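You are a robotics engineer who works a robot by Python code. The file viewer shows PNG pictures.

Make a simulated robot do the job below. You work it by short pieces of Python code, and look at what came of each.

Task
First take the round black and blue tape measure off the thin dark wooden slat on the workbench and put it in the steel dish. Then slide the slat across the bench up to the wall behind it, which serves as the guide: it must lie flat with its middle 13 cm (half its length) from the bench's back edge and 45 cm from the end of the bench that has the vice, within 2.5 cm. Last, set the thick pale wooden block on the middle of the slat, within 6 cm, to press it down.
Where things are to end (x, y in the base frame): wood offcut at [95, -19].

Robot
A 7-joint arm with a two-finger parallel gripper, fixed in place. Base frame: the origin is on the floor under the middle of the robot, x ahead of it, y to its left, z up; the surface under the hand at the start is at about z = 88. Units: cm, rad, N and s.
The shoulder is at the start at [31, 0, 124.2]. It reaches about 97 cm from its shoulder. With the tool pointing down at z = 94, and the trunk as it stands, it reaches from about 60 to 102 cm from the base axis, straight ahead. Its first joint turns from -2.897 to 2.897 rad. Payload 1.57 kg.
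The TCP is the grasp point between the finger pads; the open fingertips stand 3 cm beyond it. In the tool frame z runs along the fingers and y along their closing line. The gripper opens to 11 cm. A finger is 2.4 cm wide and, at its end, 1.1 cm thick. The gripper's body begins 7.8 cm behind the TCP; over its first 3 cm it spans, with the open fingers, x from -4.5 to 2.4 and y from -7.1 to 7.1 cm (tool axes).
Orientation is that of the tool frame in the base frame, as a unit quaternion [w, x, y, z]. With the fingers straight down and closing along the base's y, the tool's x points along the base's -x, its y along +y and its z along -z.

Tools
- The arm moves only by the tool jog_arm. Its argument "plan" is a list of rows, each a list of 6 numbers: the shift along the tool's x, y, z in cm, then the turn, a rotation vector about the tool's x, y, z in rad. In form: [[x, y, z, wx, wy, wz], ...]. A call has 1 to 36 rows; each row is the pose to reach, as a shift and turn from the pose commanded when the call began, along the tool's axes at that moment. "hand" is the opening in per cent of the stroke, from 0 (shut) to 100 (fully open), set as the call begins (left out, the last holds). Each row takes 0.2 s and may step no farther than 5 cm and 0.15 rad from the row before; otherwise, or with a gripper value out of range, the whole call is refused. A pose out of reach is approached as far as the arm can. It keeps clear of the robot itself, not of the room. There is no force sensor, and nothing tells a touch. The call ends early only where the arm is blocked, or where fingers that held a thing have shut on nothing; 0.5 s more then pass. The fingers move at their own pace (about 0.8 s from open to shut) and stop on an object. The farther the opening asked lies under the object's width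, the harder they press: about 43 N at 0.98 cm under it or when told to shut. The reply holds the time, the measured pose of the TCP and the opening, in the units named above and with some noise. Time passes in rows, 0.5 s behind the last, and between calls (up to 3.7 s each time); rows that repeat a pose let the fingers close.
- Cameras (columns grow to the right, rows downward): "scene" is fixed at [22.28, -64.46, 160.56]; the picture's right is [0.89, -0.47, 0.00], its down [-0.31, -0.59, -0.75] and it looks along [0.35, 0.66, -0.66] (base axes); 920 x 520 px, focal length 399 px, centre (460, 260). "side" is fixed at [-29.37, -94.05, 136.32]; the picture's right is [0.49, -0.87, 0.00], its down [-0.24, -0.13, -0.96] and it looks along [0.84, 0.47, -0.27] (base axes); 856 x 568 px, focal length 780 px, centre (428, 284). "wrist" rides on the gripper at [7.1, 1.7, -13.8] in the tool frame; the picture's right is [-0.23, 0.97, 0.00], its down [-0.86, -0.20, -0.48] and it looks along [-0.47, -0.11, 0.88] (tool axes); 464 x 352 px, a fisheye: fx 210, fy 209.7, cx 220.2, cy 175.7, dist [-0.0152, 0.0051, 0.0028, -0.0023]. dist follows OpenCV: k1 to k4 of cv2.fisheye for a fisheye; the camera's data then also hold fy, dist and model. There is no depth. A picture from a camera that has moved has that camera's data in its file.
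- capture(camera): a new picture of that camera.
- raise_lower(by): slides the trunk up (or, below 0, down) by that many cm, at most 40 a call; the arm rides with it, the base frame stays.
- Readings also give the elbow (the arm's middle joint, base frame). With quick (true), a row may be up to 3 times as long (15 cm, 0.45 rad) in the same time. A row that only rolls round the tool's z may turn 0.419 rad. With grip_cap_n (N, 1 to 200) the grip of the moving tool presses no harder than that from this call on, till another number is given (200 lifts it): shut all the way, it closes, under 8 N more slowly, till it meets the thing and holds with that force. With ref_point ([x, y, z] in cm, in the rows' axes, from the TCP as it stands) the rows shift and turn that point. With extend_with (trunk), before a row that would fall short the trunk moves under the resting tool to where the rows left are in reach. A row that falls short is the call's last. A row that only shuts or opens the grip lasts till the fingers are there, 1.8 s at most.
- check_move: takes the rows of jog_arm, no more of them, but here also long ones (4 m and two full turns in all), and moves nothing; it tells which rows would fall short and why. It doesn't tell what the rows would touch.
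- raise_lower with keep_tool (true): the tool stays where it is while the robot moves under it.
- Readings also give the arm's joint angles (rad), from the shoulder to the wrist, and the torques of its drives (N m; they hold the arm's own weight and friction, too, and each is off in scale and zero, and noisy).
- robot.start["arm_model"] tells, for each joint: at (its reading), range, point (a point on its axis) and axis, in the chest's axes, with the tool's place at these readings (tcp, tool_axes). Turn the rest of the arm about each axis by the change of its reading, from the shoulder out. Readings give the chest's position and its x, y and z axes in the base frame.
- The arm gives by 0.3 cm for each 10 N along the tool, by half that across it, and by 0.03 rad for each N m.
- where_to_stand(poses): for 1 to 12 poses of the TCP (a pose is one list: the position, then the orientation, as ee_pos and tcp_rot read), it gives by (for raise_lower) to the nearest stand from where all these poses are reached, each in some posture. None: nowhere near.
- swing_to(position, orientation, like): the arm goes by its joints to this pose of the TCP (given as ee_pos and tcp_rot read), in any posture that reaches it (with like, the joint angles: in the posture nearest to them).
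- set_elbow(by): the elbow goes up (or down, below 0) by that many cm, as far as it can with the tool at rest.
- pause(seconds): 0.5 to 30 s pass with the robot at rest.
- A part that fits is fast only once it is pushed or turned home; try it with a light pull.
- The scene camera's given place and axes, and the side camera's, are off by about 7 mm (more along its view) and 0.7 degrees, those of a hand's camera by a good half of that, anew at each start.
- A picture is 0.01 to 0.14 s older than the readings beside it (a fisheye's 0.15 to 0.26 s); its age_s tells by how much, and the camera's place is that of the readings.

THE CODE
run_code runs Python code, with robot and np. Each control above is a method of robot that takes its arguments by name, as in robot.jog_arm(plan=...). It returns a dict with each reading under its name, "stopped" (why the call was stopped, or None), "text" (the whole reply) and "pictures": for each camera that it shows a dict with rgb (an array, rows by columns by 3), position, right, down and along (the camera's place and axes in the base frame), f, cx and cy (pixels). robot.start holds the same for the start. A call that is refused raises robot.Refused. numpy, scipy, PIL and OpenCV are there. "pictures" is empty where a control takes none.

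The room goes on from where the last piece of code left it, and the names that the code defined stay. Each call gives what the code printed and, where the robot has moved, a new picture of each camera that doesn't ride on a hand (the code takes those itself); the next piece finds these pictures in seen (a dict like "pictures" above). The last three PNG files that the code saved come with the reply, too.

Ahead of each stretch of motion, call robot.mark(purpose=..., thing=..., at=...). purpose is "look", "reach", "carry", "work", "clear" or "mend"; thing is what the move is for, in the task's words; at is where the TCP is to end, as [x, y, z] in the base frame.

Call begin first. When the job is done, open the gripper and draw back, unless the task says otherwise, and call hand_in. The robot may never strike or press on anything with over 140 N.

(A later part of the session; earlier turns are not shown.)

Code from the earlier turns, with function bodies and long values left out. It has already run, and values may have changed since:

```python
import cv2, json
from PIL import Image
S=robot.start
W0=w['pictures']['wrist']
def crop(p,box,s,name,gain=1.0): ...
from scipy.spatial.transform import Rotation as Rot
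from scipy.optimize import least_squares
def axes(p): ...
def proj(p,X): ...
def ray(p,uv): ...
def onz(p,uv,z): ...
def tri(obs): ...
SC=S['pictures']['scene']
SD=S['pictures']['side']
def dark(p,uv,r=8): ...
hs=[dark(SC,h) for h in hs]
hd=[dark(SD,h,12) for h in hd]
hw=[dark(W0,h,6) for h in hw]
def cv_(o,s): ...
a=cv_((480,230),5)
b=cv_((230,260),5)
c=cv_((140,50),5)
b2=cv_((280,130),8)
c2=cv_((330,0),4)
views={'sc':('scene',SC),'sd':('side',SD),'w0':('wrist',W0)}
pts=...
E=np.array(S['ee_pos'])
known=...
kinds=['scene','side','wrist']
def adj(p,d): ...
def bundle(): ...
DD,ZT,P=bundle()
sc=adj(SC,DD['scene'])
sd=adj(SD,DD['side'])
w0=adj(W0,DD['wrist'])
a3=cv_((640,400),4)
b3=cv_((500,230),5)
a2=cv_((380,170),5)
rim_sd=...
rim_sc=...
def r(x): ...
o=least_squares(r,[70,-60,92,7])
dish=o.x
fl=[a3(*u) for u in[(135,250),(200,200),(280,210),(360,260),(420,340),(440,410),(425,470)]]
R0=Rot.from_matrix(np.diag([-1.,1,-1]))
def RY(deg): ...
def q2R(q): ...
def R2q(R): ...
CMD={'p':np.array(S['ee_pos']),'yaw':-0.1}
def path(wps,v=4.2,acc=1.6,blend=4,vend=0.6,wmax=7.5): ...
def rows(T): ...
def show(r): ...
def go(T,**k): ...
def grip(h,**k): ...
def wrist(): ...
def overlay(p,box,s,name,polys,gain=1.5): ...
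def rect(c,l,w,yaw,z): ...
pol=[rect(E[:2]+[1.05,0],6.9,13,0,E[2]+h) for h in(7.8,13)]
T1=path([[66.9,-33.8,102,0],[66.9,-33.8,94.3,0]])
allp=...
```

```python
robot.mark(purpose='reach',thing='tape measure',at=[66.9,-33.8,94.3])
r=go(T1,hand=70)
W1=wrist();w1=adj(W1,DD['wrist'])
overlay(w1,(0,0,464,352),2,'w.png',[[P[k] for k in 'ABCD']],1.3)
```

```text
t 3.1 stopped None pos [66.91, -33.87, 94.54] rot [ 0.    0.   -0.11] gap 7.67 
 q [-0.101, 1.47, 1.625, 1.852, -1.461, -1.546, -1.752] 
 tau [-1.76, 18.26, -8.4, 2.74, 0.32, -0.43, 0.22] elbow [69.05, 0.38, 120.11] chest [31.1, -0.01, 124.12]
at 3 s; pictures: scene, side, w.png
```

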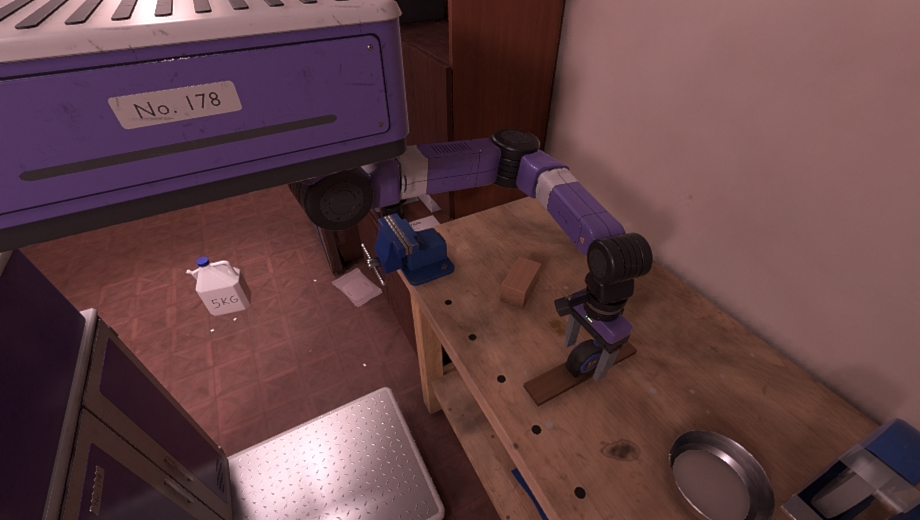

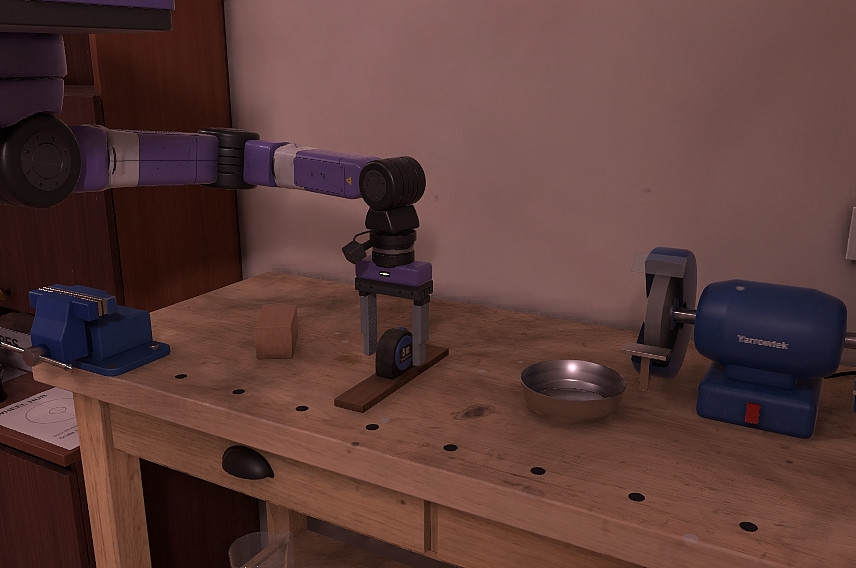

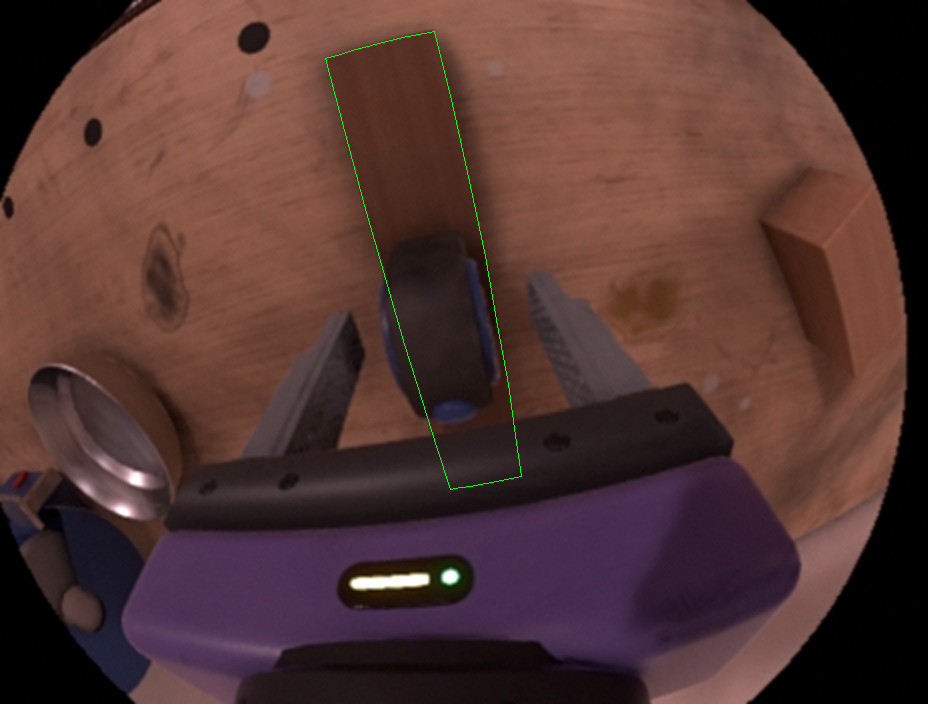

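```python
r=grip(0,grip_cap_n=25)
W2=wrist();crop(W2,(0,0,464,352),2,'w.png',1.3)
T2=path([[66.9,-33.8,101.5,0],[69.8,-60.3,101.5,-35],[69.8,-60.3,93.4,-35]],blend=3.5,vend=.45);print(T2)
print(robot.check_move(plan=rows(T2))['text'])
print([robot.capture(camera='wrist').get('ee_pos') for i in range(4)])
```

```text
t 5.2 stopped None pos [66.93, -33.85, 94.54] rot [ 0.    0.   -0.11] gap 3.19 
 q [-0.103, 1.47, 1.625, 1.854, -1.457, -1.548, -1.754] 
 tau [-0.65, 17.2, -7.02, 2.14, 0.37, -0.46, 0.11] elbow [69.08, 0.02, 120.05] chest [31.09, -0.01, 124.13]
[[ 66.9  -33.8   95.37   0.  ]
 [ 66.9  -33.8   97.97   0.  ]
 [ 67.09 -35.56 101.21  -2.33]
 [ 67.54 -39.63 101.5   -7.69]
 [ 67.99 -43.72 101.5  -13.11]
 [ 68.43 -47.82 101.5  -18.52]
 [ 68.86 -51.68 101.5  -23.62]
 [ 69.23 -55.11 101.5  -28.15]
 [ 69.56 -58.1  101.35 -32.09]
 [ 69.77 -59.99  99.76 -34.59]
 [ 69.8  -60.3   97.65 -35.  ]
 [ 69.8  -60.3   95.94 -35.  ]
 [ 69.8  -60.3   94.66 -35.  ]
 [ 69.8  -60.3   93.81 -35.  ]
 [ 69.8  -60.3   93.4  -35.  ]]
every row is in reach
[None, None, None, None]
at 5 s; pictures: scene, side, w.png
```

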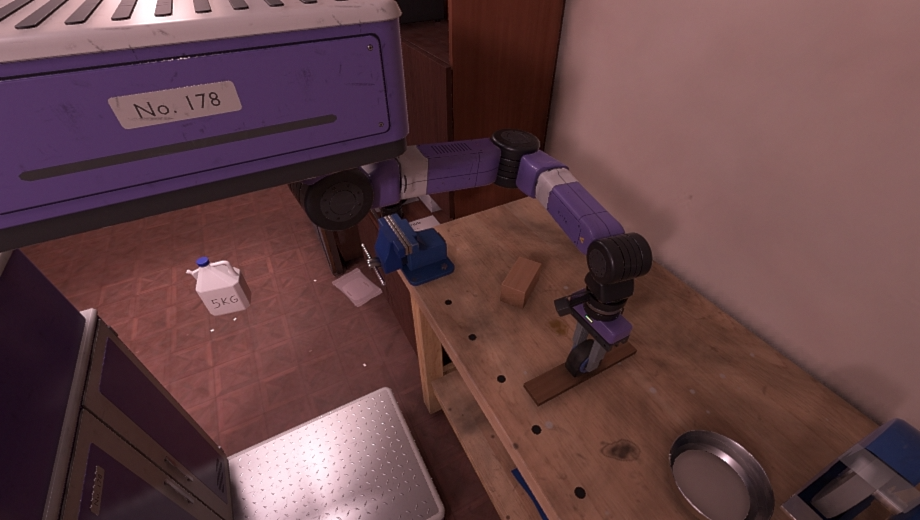

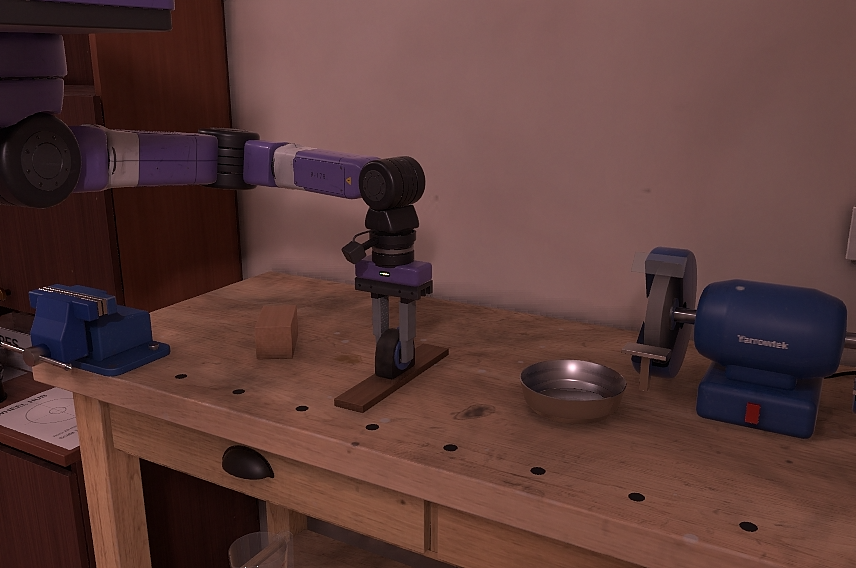

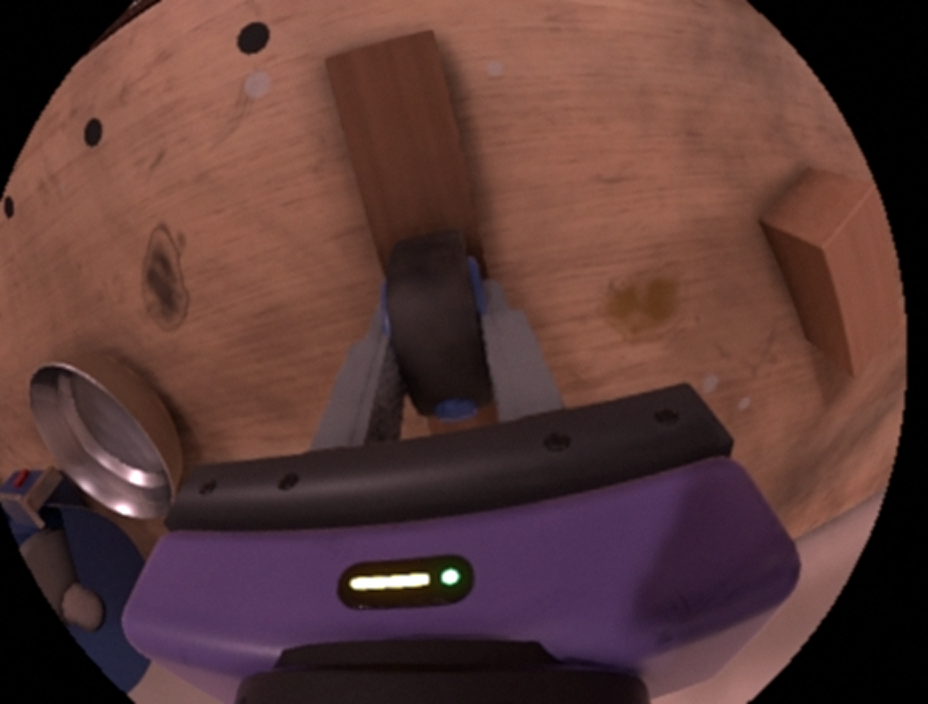

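```python
robot.mark(purpose='carry',thing='tape measure',at=[69.8,-60.3,93.5])
r=go(T2)
W3=wrist();crop(W3,(0,0,464,352),2,'w.png',1.3)
p=robot.capture(camera='side')['pictures']['side'];crop(p,(480,200,720,440),4,'b.png',1.6)
p=robot.capture(camera='scene')['pictures']['scene'];crop(p,(640,340,920,520),4,'a.png',1.6)
```

```text
t 8.5 stopped None pos [69.78, -60.41, 93.74] rot [ -0.07  -0.14 -35.28] gap 3.19 
 q [0.791, 1.475, 1.515, 0.445, -1.478, -1.504, -0.621] 
 tau [-2.1, 24.96, -3.11, 2.12, 0.35, -0.44, 0.22] elbow [55.09, -29.95, 120.79] chest [31.09, -0.08, 124.03]
at 9 s; pictures: scene, side, w.png, b.png, a.png
```

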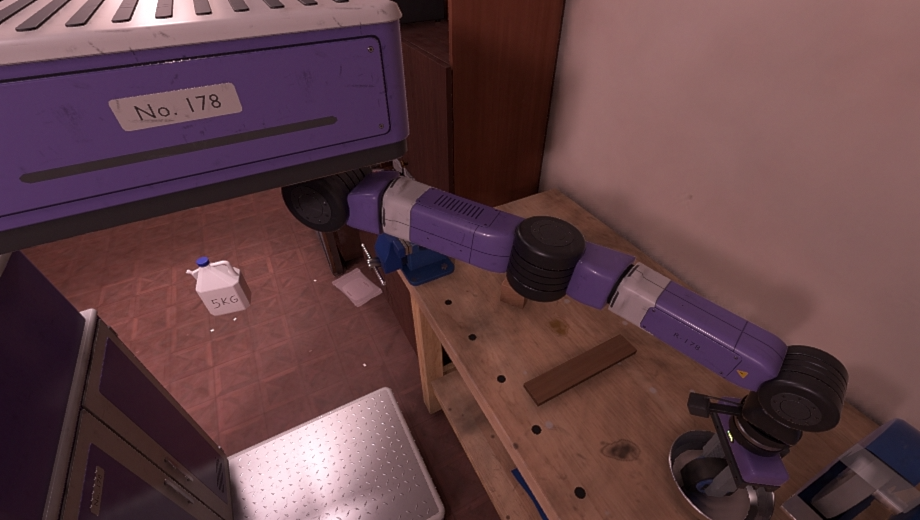

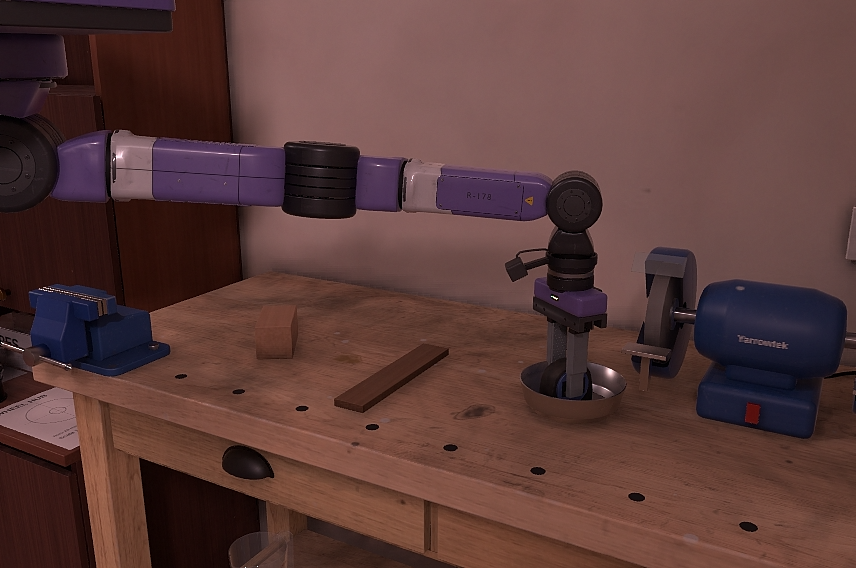

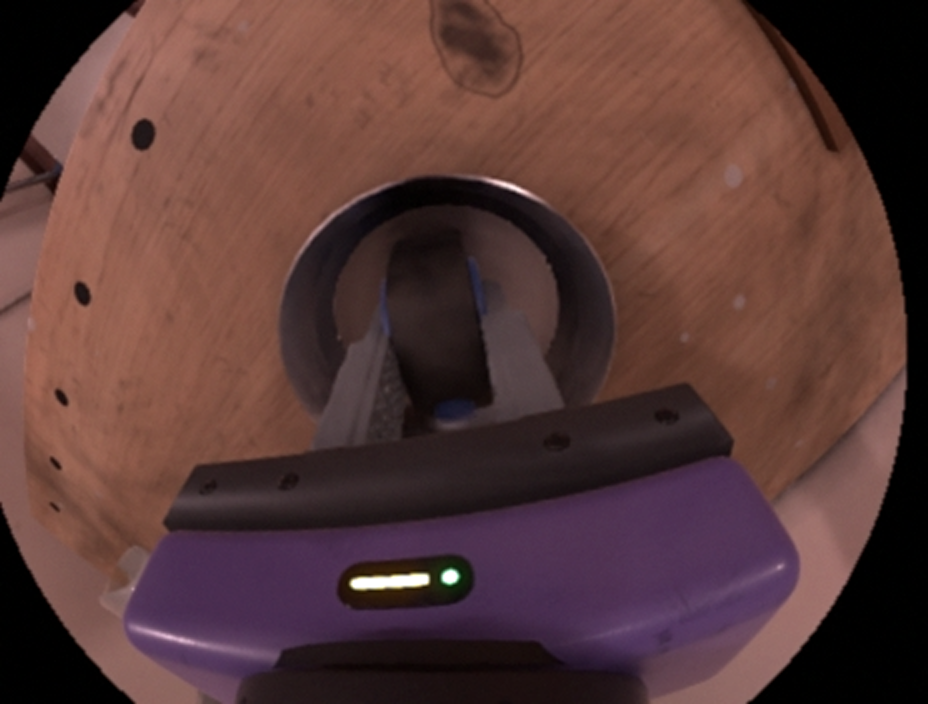

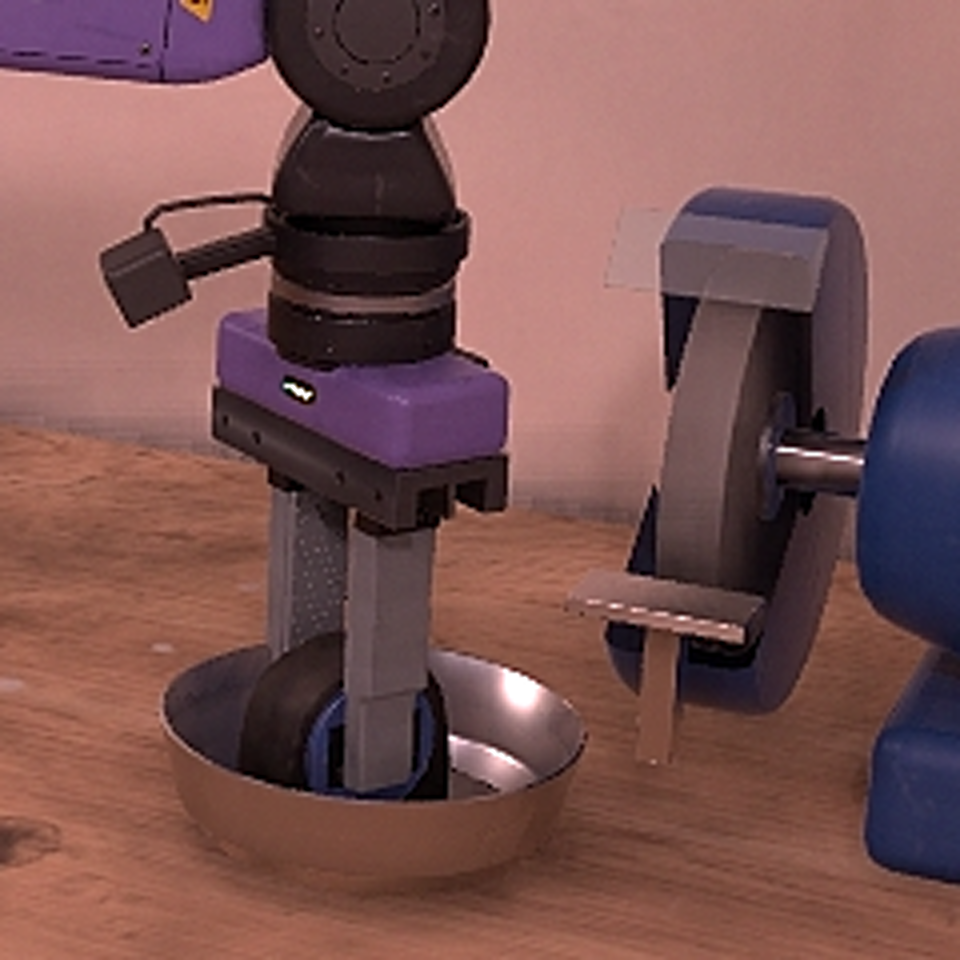

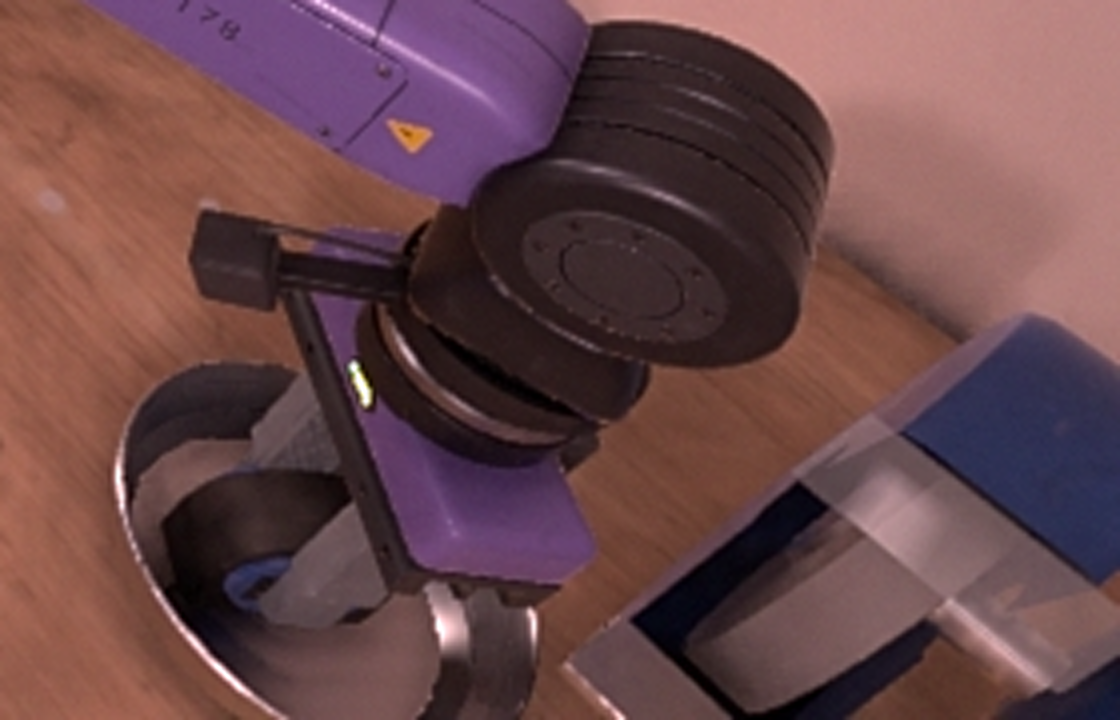

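```python
robot.mark(purpose='clear',thing='tape measure',at=[69.8,-60.3,93.5])
r=grip(70)
W4=wrist();crop(W4,(0,0,464,352),2,'w.png',1.3)
h=cv_((0,0),2)
views['w1']=('wrist',W2);views['w3']=('wrist',W4)
pts['th3']['w1']=dark(W2,h(254,37),12);pts['th4']['w1']=dark(W2,h(93,131),10)
for n,u in dict(t3=(258,85),t4=(495,68),t1=(711,383),A=(434,30),B=(326,58),tbNR=(760,221),tbNL=(808,166),bNR=(822,248),bFR=(854,376)).items(): pts[n]['w1']=h(*u)
for n,u in dict(th4=(143,134),th5=(82,293),th6=(61,397),th7=(55,463)).items(): pts[n]['w3']=dark(W4,h(*u),11 if n=='th4' else 8)
DD,ZT,P=bundle()
for n in P: print(n,P[n])
sc=adj(SC,DD['scene']);sd=adj(SD,DD['side']);w0=adj(W0,DD['wrist'])
print('back edge',[onz(sc,u,ZT) for u in(a(705,30),a(995,237),a3(822,2),a3(955,100))],[onz(sd,u,ZT) for u in(b(600,120),b(1190,218),b3(5,395),b3(690,510))])
print('end',[onz(sc,u,ZT) for u in(a2(305,268),a2(760,125))],onz(sd,b(5,122),ZT))
```

```text
t 9.3 stopped None pos [69.7, -60.49, 93.55] rot [  0.     0.   -35.28] gap 7.69 
 q [0.791, 1.473, 1.515, 0.447, -1.478, -1.504, -0.621] 
 tau [-1.15, 26.3, -2.75, 1.7, 0.28, -0.41, 0.25] elbow [55.09, -29.95, 120.79] chest [31.1, -0.07, 124.01]
cost 1162.9221365570597 216 z 87.29454446861463 sd z 0.3106940619734161
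scene [-0.57 -0.74 -4.21] [-0.12 -0.53  2.26]
side [-0.41 -0.27 -8.16] [-0.72  0.46  1.06]
wrist [-0.35 -1.04 -1.74] [ 0.5  -0.73  0.05]
A [ 51.81 -31.53  88.33]
B [ 51.65 -36.77  88.3 ]
C [ 78.7  -37.34  88.17]
D [ 78.76 -32.31  88.19]
tB [ 51.8  -36.97  87.29]
bNL [61.16 -8.69 93.23]
bNR [ 64.37 -14.05  93.49]
bFR [73.64 -8.09 93.94]
bFL [70.53 -2.82 93.58]
tbNR [ 64.55 -13.67  87.29]
tbNL [61.13 -8.43 87.3 ]
t1 [ 75.59 -17.29  87.3 ]
t2 [ 82.76 -29.97  87.29]
t3 [ 51.26 -40.97  87.28]
t4 [ 54.12 -29.14  87.29]
tcorner [107.51  26.97  87.3 ]
th0 [49.19 -2.35 87.3 ]
th1 [ 49.   -15.18  87.3 ]
th2 [ 48.75 -27.97  87.29]
th3 [ 48.49 -40.52  87.24]
th4 [ 48.11 -53.6   87.28]
th5 [ 47.72 -66.42  87.33]
th6 [ 47.44 -79.04  87.31]
th7 [ 47.17 -91.63  87.3 ]
back edge [array([106.93,  -5.01,  87.29]), array([106.76, -25.95,  87.29]), array([105.41, -66.36,  87.29]), array([105.24, -72.07,  87.29])] [array([107.19,   3.16,  87.29]), array([106.  , -27.98,  87.29]), array([105.75, -35.74,  87.29]), array([104.5 , -64.55,  87.29])]
end [array([63.02, 29.43, 87.29]), array([97.92, 27.73, 87.29])] [94.67 28.27 87.29]
at 9 s; pictures: scene, side, w.png
```

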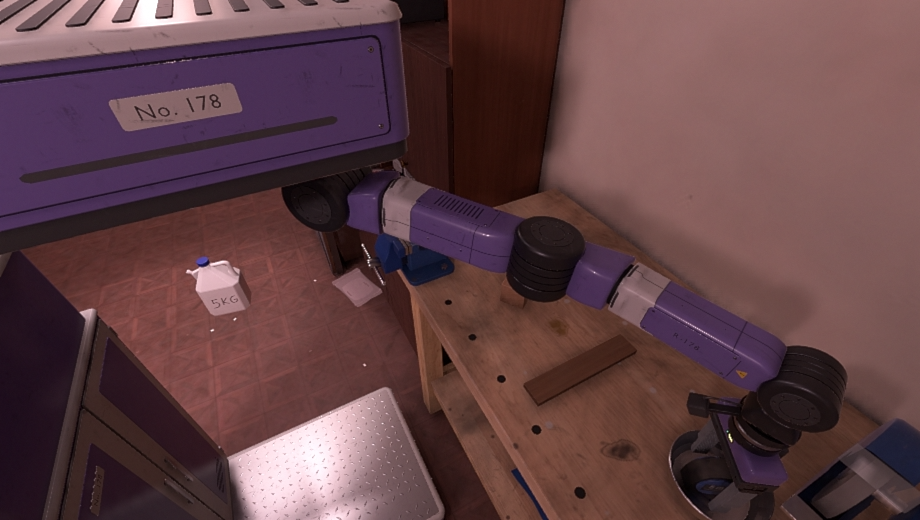

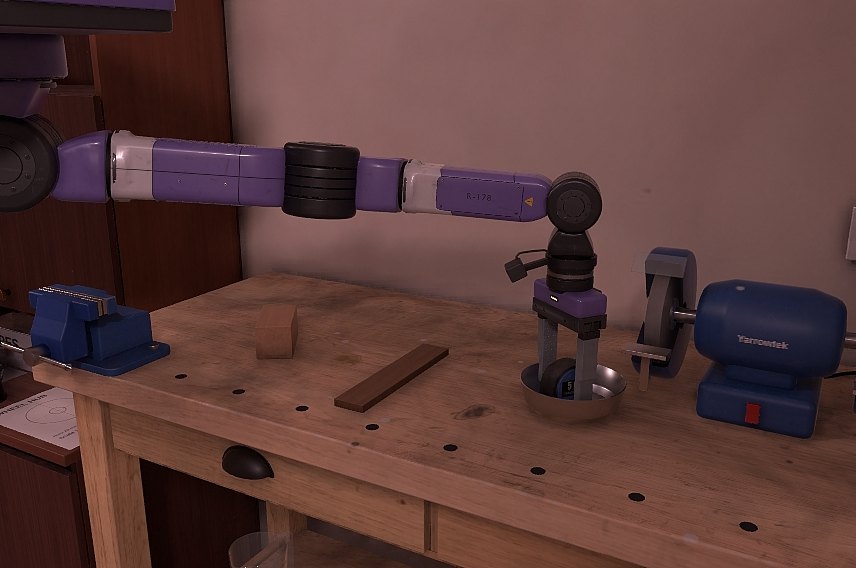

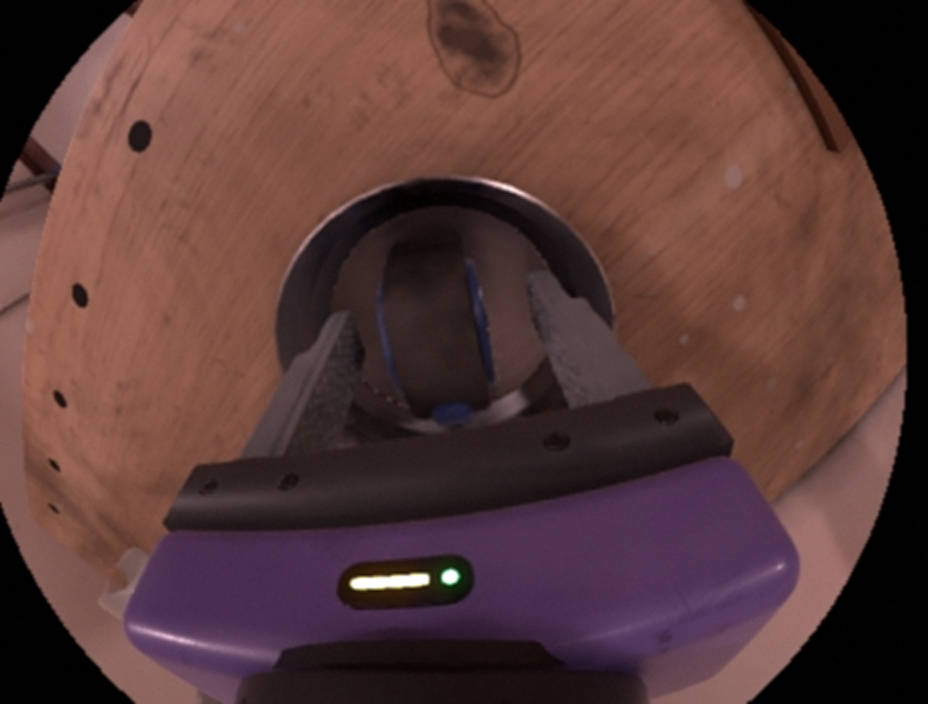

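```python
U=[pts[n].pop('w3') for n in('th4','th5','th6','th7')]
print([onz(W4,u,88) for u in U])
for u in U:
    i=int(round((-3.9-onz(W4,u,88)[1])/12))
    if i<8: pts['th%d'%i]['w3']=u
DD,ZT,P=bundle()
for n in P: print(n,P[n])
sc=adj(SC,DD['scene']);sd=adj(SD,DD['side']);w0=adj(W0,DD['wrist'])
print('back edge',[onz(sc,u,ZT) for u in(a(705,30),a(995,237),a3(822,2),a3(955,100))],[onz(sd,u,ZT) for u in(b(600,120),b(1190,218),b3(5,395),b3(690,510))])
print('end',[onz(sc,u,ZT) for u in(a2(305,268),a2(760,125))],onz(sd,b(5,122),ZT))
overlay(adj(seen['scene'],DD['scene']),(500,120,720,320),5,'a.png',[[[108,26,88],[108,-40,88]]])
```

```text
[array([ 51.37, -63.65,  88.  ]), array([ 51.25, -75.46,  88.  ]), array([ 51.16, -87.23,  88.  ]), array([ 50.79, -99.75,  88.  ])]
cost 22.401905065419925 214 z 87.92580414603324 sd z 0.10350475139535037
scene [ 0.24 -0.26  0.91] [-0.09  0.07  0.43]
side [0.18 0.29 0.33] [-0.26  0.02  0.09]
wrist [ 0.03 -0.03 -0.2 ] [-0.04  0.02 -0.67]
A [ 54.08 -31.34  88.96]
B [ 54.03 -36.33  89.  ]
C [ 79.9  -36.26  89.11]
D [ 79.87 -31.46  89.08]
tB [ 54.2  -36.28  87.93]
bNL [62.5  -9.48 93.55]
bNR [ 65.77 -14.28  93.61]
bFR [75.01 -8.   93.67]
bFL [71.76 -3.25 93.71]
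tbNR [ 65.87 -14.07  87.93]
tbNL [62.5  -9.36 87.93]
t1 [ 76.74 -17.21  87.93]
t2 [ 84.04 -29.01  87.93]
t3 [ 53.76 -40.24  87.92]
t4 [ 56.26 -28.96  87.92]
tcorner [107.31  25.96  87.93]
th0 [51.06 -3.91 87.92]
th1 [ 51.09 -15.9   87.92]
th2 [ 51.09 -27.89  87.92]
th3 [ 51.12 -39.89  87.92]
th4 [ 51.13 -51.91  87.92]
th5 [ 51.11 -63.9   87.92]
th6 [ 51.1  -75.92  87.93]
th7 [ 51.11 -87.91  87.94]
back edge [array([107.26,  -4.48,  87.93]), array([107.68, -24.49,  87.93]), array([107.5 , -63.53,  87.93]), array([107.49, -69.09,  87.93])] [array([107.4 ,   3.24,  87.93]), array([107.27, -26.16,  87.93]), array([107.28, -33.53,  87.93]), array([107.02, -61.06,  87.93])]
end [array([63.66, 26.05, 87.93]), array([97.47, 26.04, 87.93])] [94.23 26.14 87.93]
at 9 s; pictures: a.png
```

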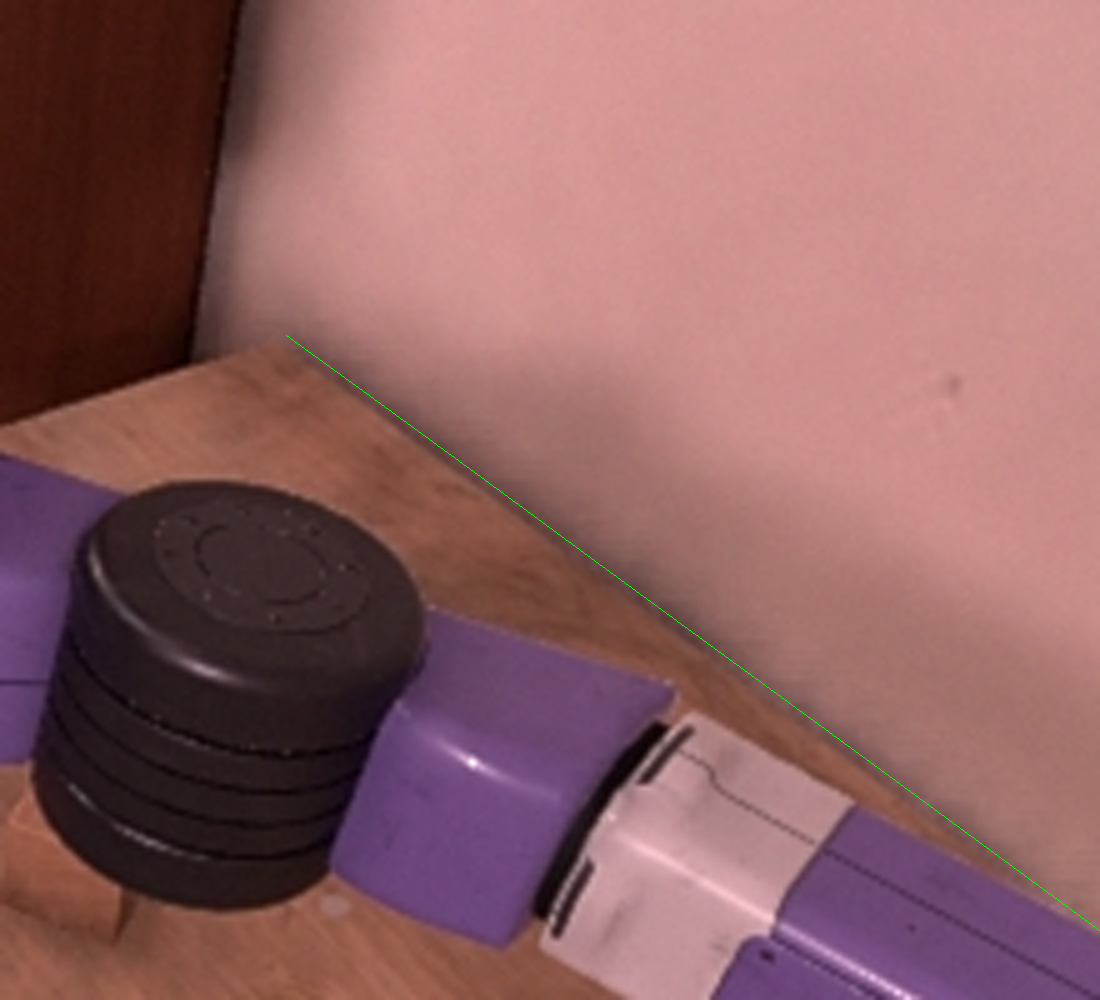

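```python
T3=path([[69.8,-60.3,102.5,-35],[66.9,-33.8,98,0],[66.9,-33.8,91.2,0]],blend=3.5,vend=.5);print(T3)
robot.mark(purpose='reach',thing='thin dark wooden slat',at=[66.9,-33.8,91.4])
r=go(T3)
W5=wrist();overlay(adj(W5,DD['wrist']),(0,0,464,352),2,'w.png',[[P[k] for k in 'ABCD']],1.3)
p=robot.capture(camera='side')['pictures']['side'];crop(p,(320,310,460,425),8,'b.png',1.6)
```

```text
[[ 69.8  -60.3   94.44 -35.  ]
 [ 69.8  -60.3   96.99 -35.  ]
 [ 69.76 -59.95 100.81 -34.54]
 [ 69.37 -56.37 101.83 -29.81]
 [ 68.93 -52.38 101.16 -24.54]
 [ 68.5  -48.39 100.48 -19.27]
 [ 68.06 -44.42  99.8  -14.02]
 [ 67.66 -40.78  99.18  -9.21]
 [ 67.32 -37.6   98.64  -5.01]
 [ 67.04 -35.05  97.67  -1.65]
 [ 66.91 -33.91  95.72  -0.15]
 [ 66.9  -33.8   93.89   0.  ]
 [ 66.9  -33.8   92.53   0.  ]
 [ 66.9  -33.8   91.63   0.  ]
 [ 66.9  -33.8   91.2    0.  ]]
t 12.7 stopped None pos [66.74, -33.87, 91.4] rot [-0.23  0.    0.  ] gap 7.69 
 q [-0.105, 1.424, 1.669, 1.841, -1.401, -1.511, -1.745] 
 tau [-1.98, 17.38, -8.08, 2.9, 0.31, -0.25, 0.12] elbow [68.99, -0.03, 118.31] chest [31.06, -0.0, 123.95]
at 13 s; pictures: scene, side, w.png, b.png
```

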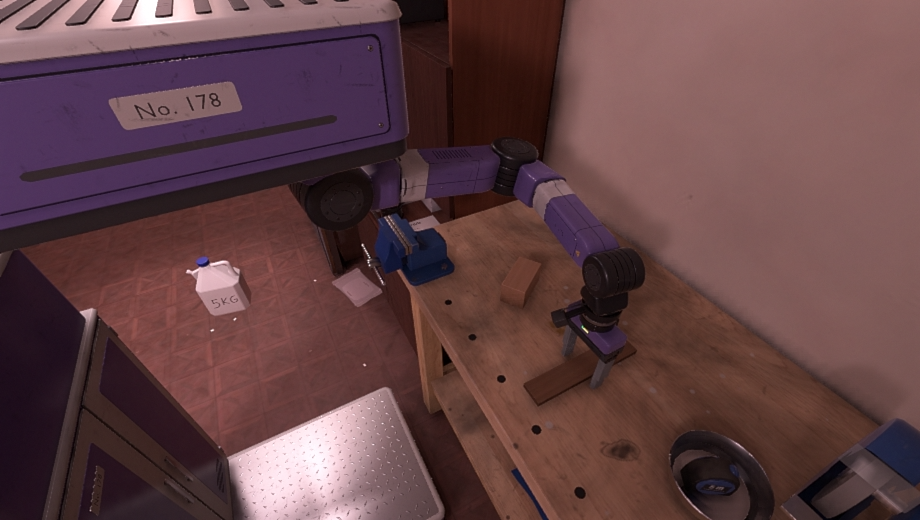

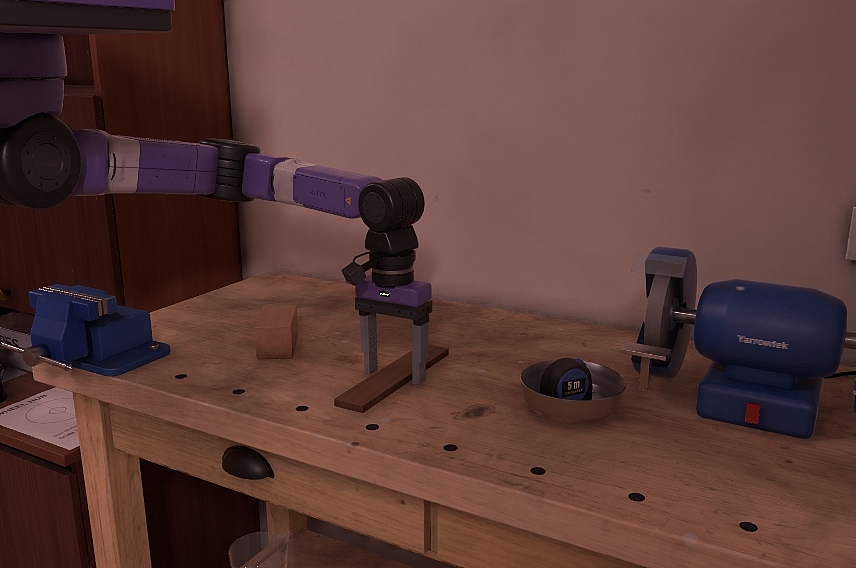

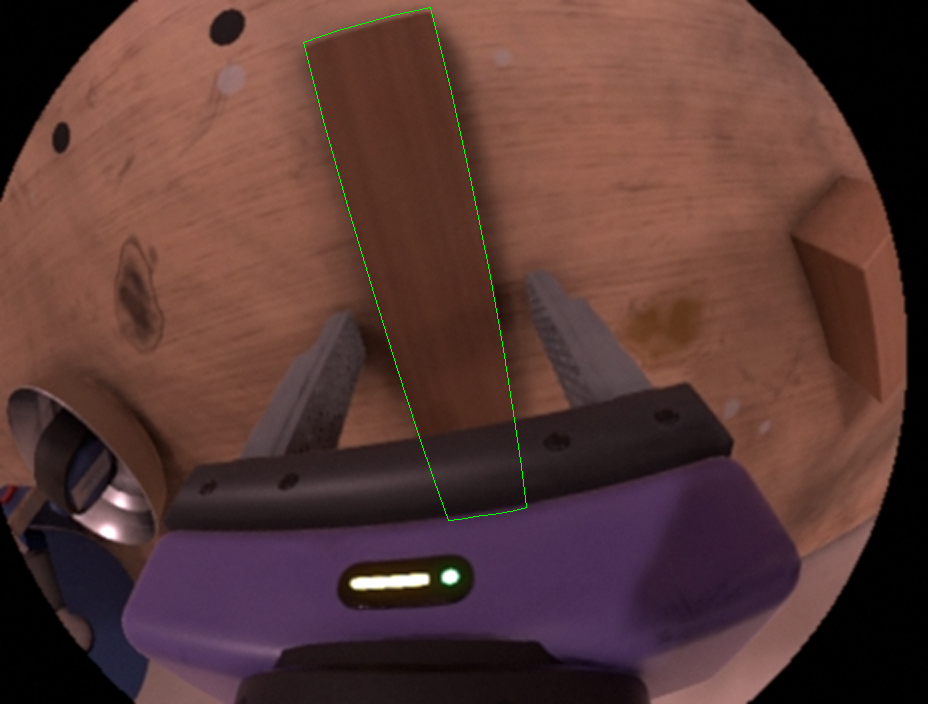

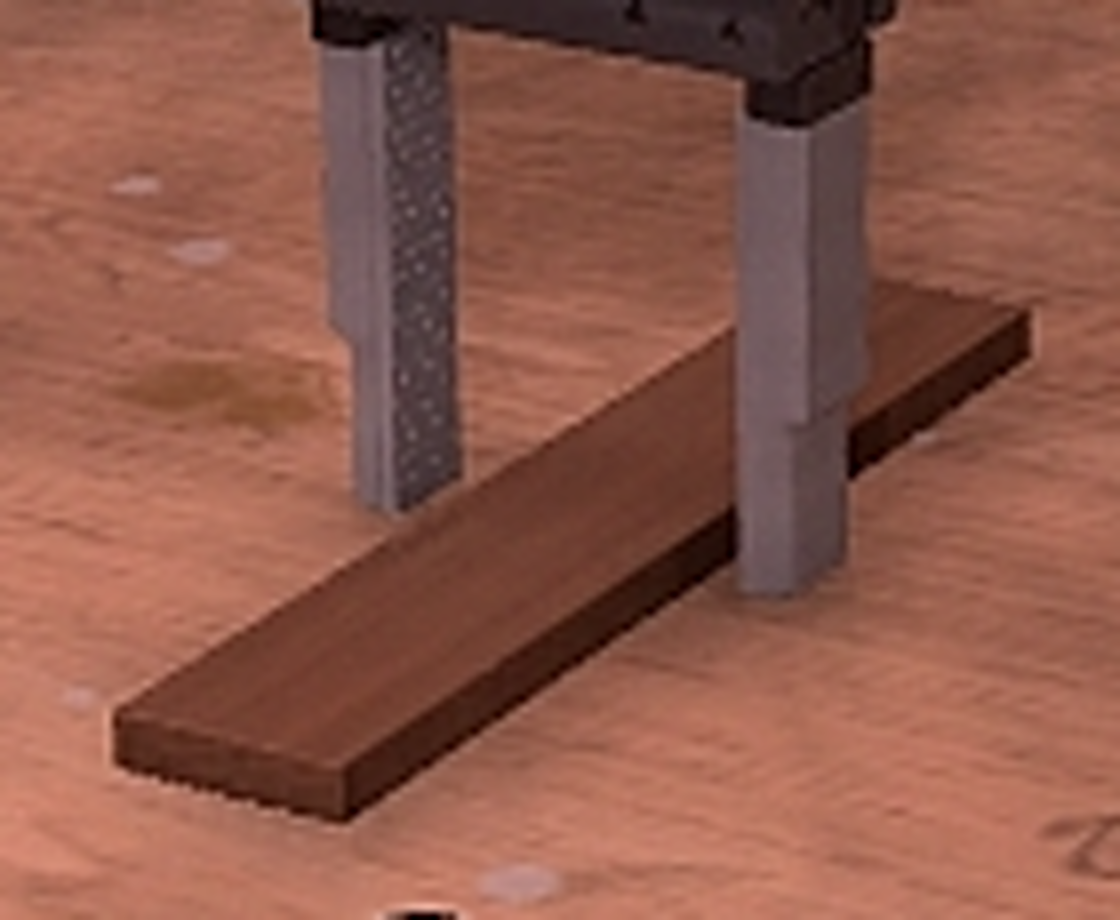

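```python
r=grip(0,grip_cap_n=12)
if 4.4<r['finger_gap']<5.3:
    T4=path([[90,-18.95,91.1,0],[94.5,-18.95,91.1,0]],v=2.4,acc=.8,blend=4,vend=.25);T4[:,2]=91.1;print(T4)
    robot.mark(purpose='work',thing='thin dark wooden slat',at=[94.5,-19,91.3])
    r=go(T4)
W6=wrist();overlay(adj(W6,DD['wrist']),(0,0,464,352),2,'w.png',[rect([94.6,-19],26,5,0,89.1)],1.3)
SD6=robot.capture(camera='side')['pictures']['side'];crop(SD6,(330,260,470,360),8,'b.png',1.6)
SC6=robot.capture(camera='scene')['pictures']['scene'];crop(SC6,(560,220,700,330),8,'a.png',1.6)
```

```text
t 15.0 stopped None pos [66.85, -33.94, 91.28] rot [ 0.11  0.23 -0.11] gap 4.96 
 q [-0.098, 1.424, 1.667, 1.833, -1.407, -1.518, -1.744] 
 tau [-1.89, 17.74, -8.49, 2.57, 0.23, -0.43, 0.2] elbow [68.92, 0.01, 118.12] chest [31.06, -0.01, 123.95]
[[ 67.46 -33.44  91.1    0.  ]
 [ 68.66 -32.67  91.1    0.  ]
 [ 70.46 -31.51  91.1    0.  ]
 [ 72.42 -30.25  91.1    0.  ]
 [ 74.37 -28.99  91.1    0.  ]
 [ 76.33 -27.74  91.1    0.  ]
 [ 78.29 -26.48  91.1    0.  ]
 [ 80.25 -25.22  91.1    0.  ]
 [ 82.21 -23.96  91.1    0.  ]
 [ 84.17 -22.7   91.1    0.  ]
 [ 86.01 -21.51  91.1    0.  ]
 [ 87.68 -20.48  91.1    0.  ]
 [ 89.21 -19.7   91.1    0.  ]
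 [ 90.61 -19.2   91.1    0.  ]
 [ 91.84 -18.97  91.1    0.  ]
 [ 92.86 -18.95  91.1    0.  ]
 [ 93.64 -18.95  91.1    0.  ]
 [ 94.19 -18.95  91.1    0.  ]
 [ 94.5  -18.95  91.1    0.  ]]
t 19.1 stopped None pos [94.45, -18.79, 91.21] rot [ 0.11  0.34 -0.11] gap 4.96 
 q [-0.185, 1.454, 1.621, 1.007, -1.503, -1.471, -0.826] 
 tau [-1.97, 22.05, -5.69, 1.36, 0.77, 0.09, 0.33] elbow [68.8, 3.55, 119.31] chest [31.06, 0.03, 124.0]
at 19 s; pictures: scene, side, w.png, b.png, a.png
```

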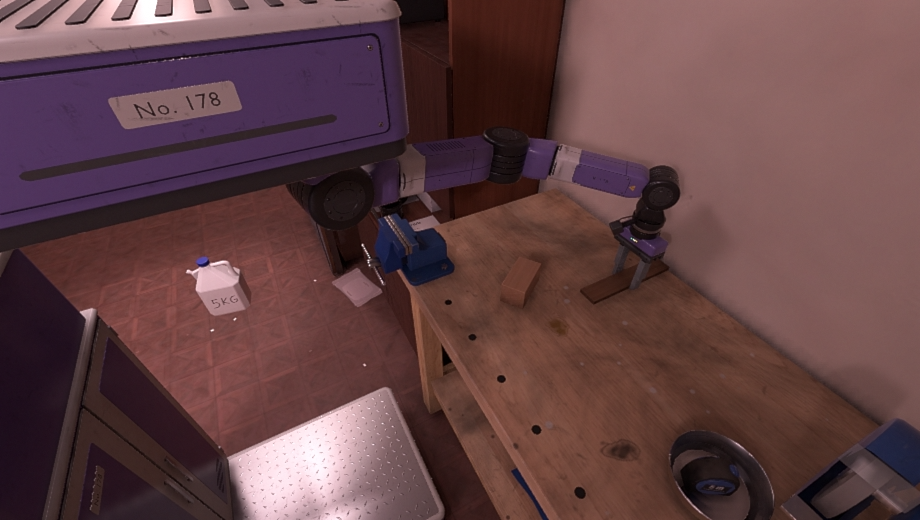

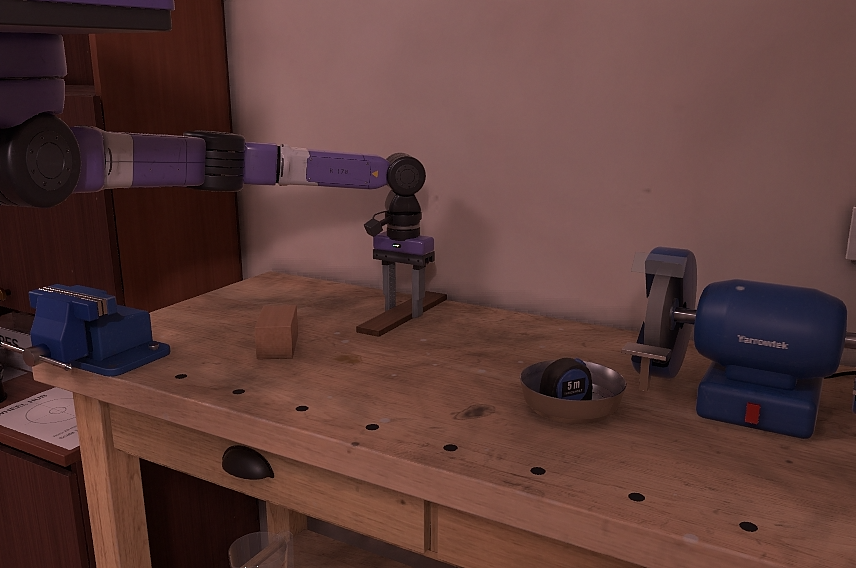

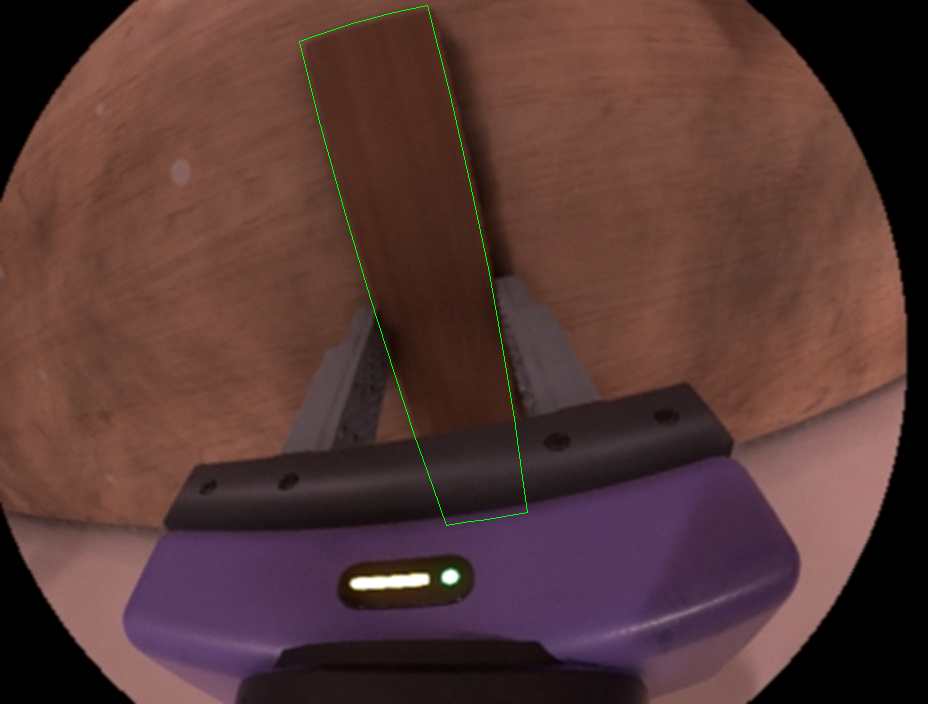

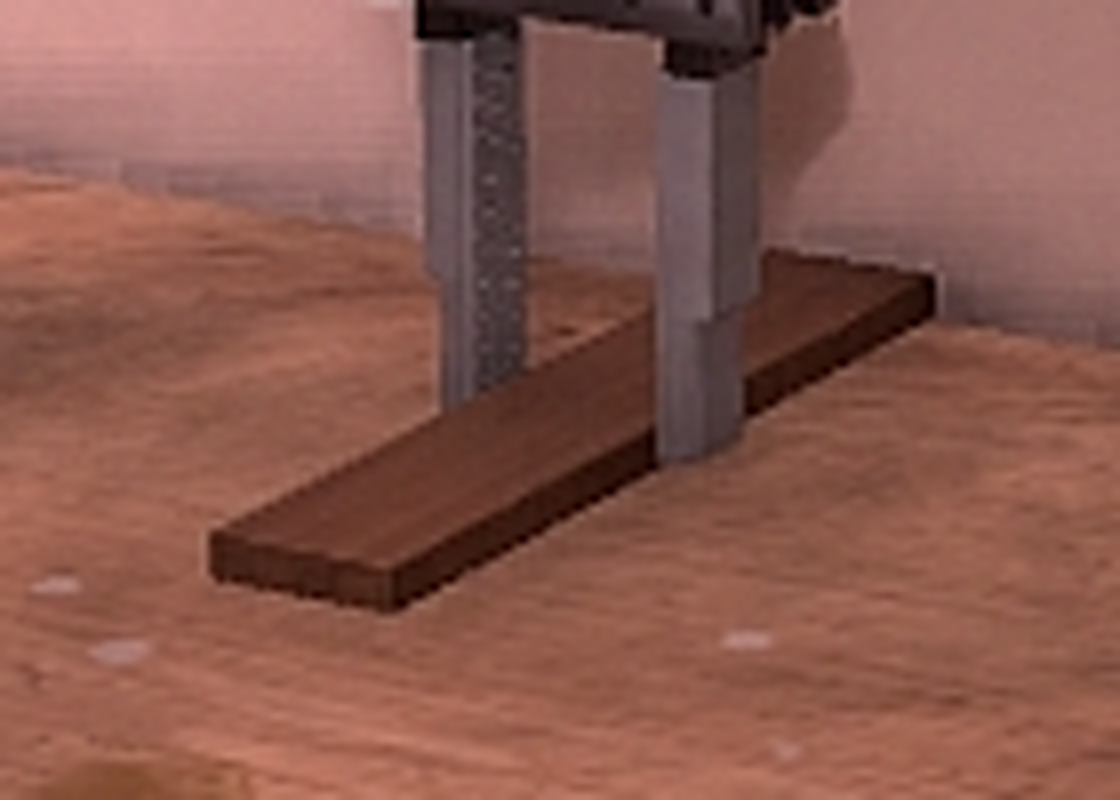

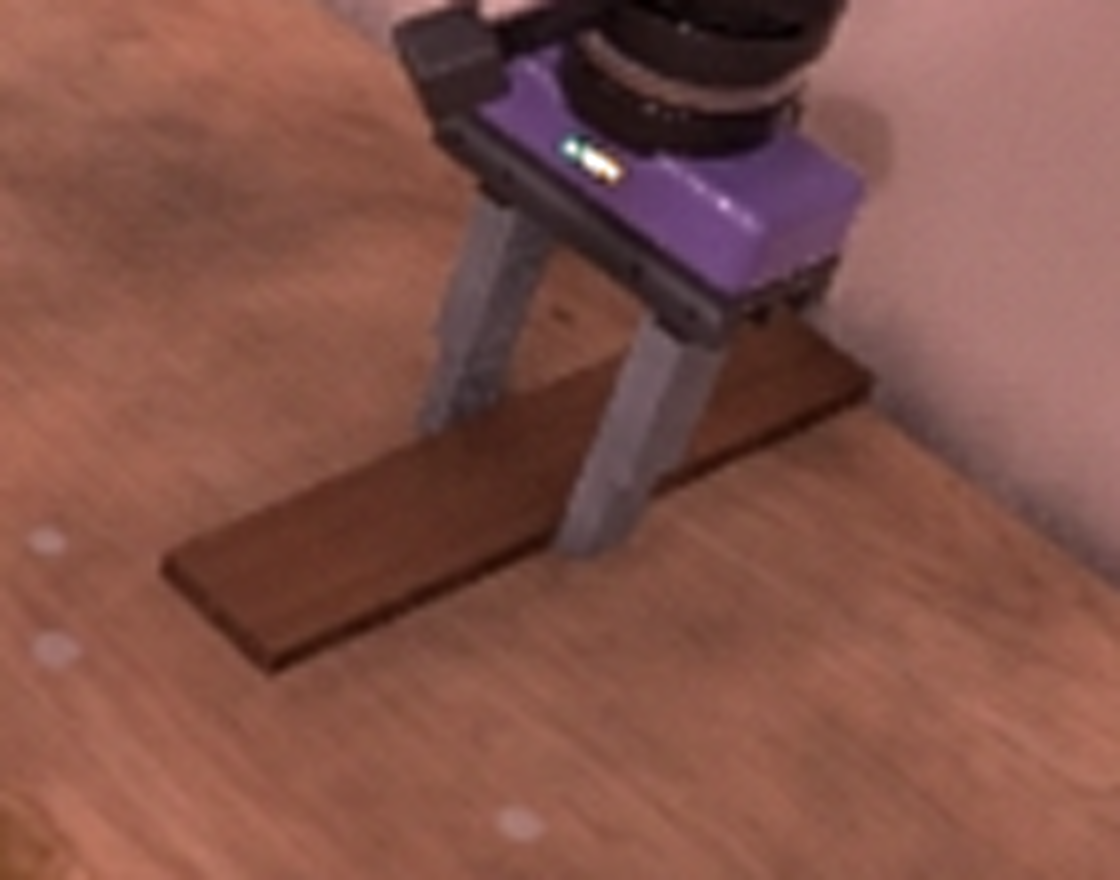

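```python
a6=cv_((560,220),8);b6=cv_((330,260),8)
for n,u,v in(('A',(162,562),(208,535)),('B',(270,661),(397,570)),('C',(873,377),(935,274))): print(n,tri([(sc,a6(*u)),(sd,b6(*v))]))
def onx(p,uv,x):
    d=ray(p,uv); return p['position']+d*(x-p['position'][0])/d[0]
m=dark(SC,(690.5,196),4);print(m,onx(sc,m,108),proj(sd,onx(sc,m,108)))
for u in((436,198),(647,190)):
    m2=dark(SD,u,5);print(m2,onx(sd,m2,108),proj(sc,onx(sd,m2,108)))
print(tri([(sc,m),(sd,dark(SD,(436,198),5))]))
def enh(p,box,s,name):
    x0,y0,x1,y1=box;g=p['rgb'].astype(np.float32).mean(2);g=cv2.GaussianBlur(g,(0,0),.8)-cv2.GaussianBlur(g,(0,0),8)
    Image.fromarray(cv2.resize(np.clip(128+g[y0:y1,x0:x1]*20,0,255).astype(np.uint8),None,fx=s,fy=s,interpolation=cv2.INTER_CUBIC)).save(name)
enh(SC,(660,120,920,400),4,'a.png');enh(SD,(400,120,700,280),4,'b.png')
```

```text
A (array([ 80.91, -16.8 ,  89.31]), [array([-0.3, -0.2]), array([0.5, 0. ])])
B (array([ 81.11, -21.6 ,  89.25]), [array([0.2, 0.1]), array([-0.3, -0. ])])
C (array([107.07, -21.34,  89.26]), [array([0.1, 0. ]), array([-0.1,  0. ])])
[690.06 196.71] [108.   -18.49 108.83] [[436.52 198.01]]
[436.16 197.34] [108.   -18.41 108.96] [[689.99 196.07]]
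[647.28 190.25] [108.   -60.62 113.74] [[930.67 298.58]]
(array([107.64, -18.64, 109.04]), [array([-0.2, -0. ]), array([ 0.2, -0. ])])
at 19 s; pictures: a.png, b.png
```

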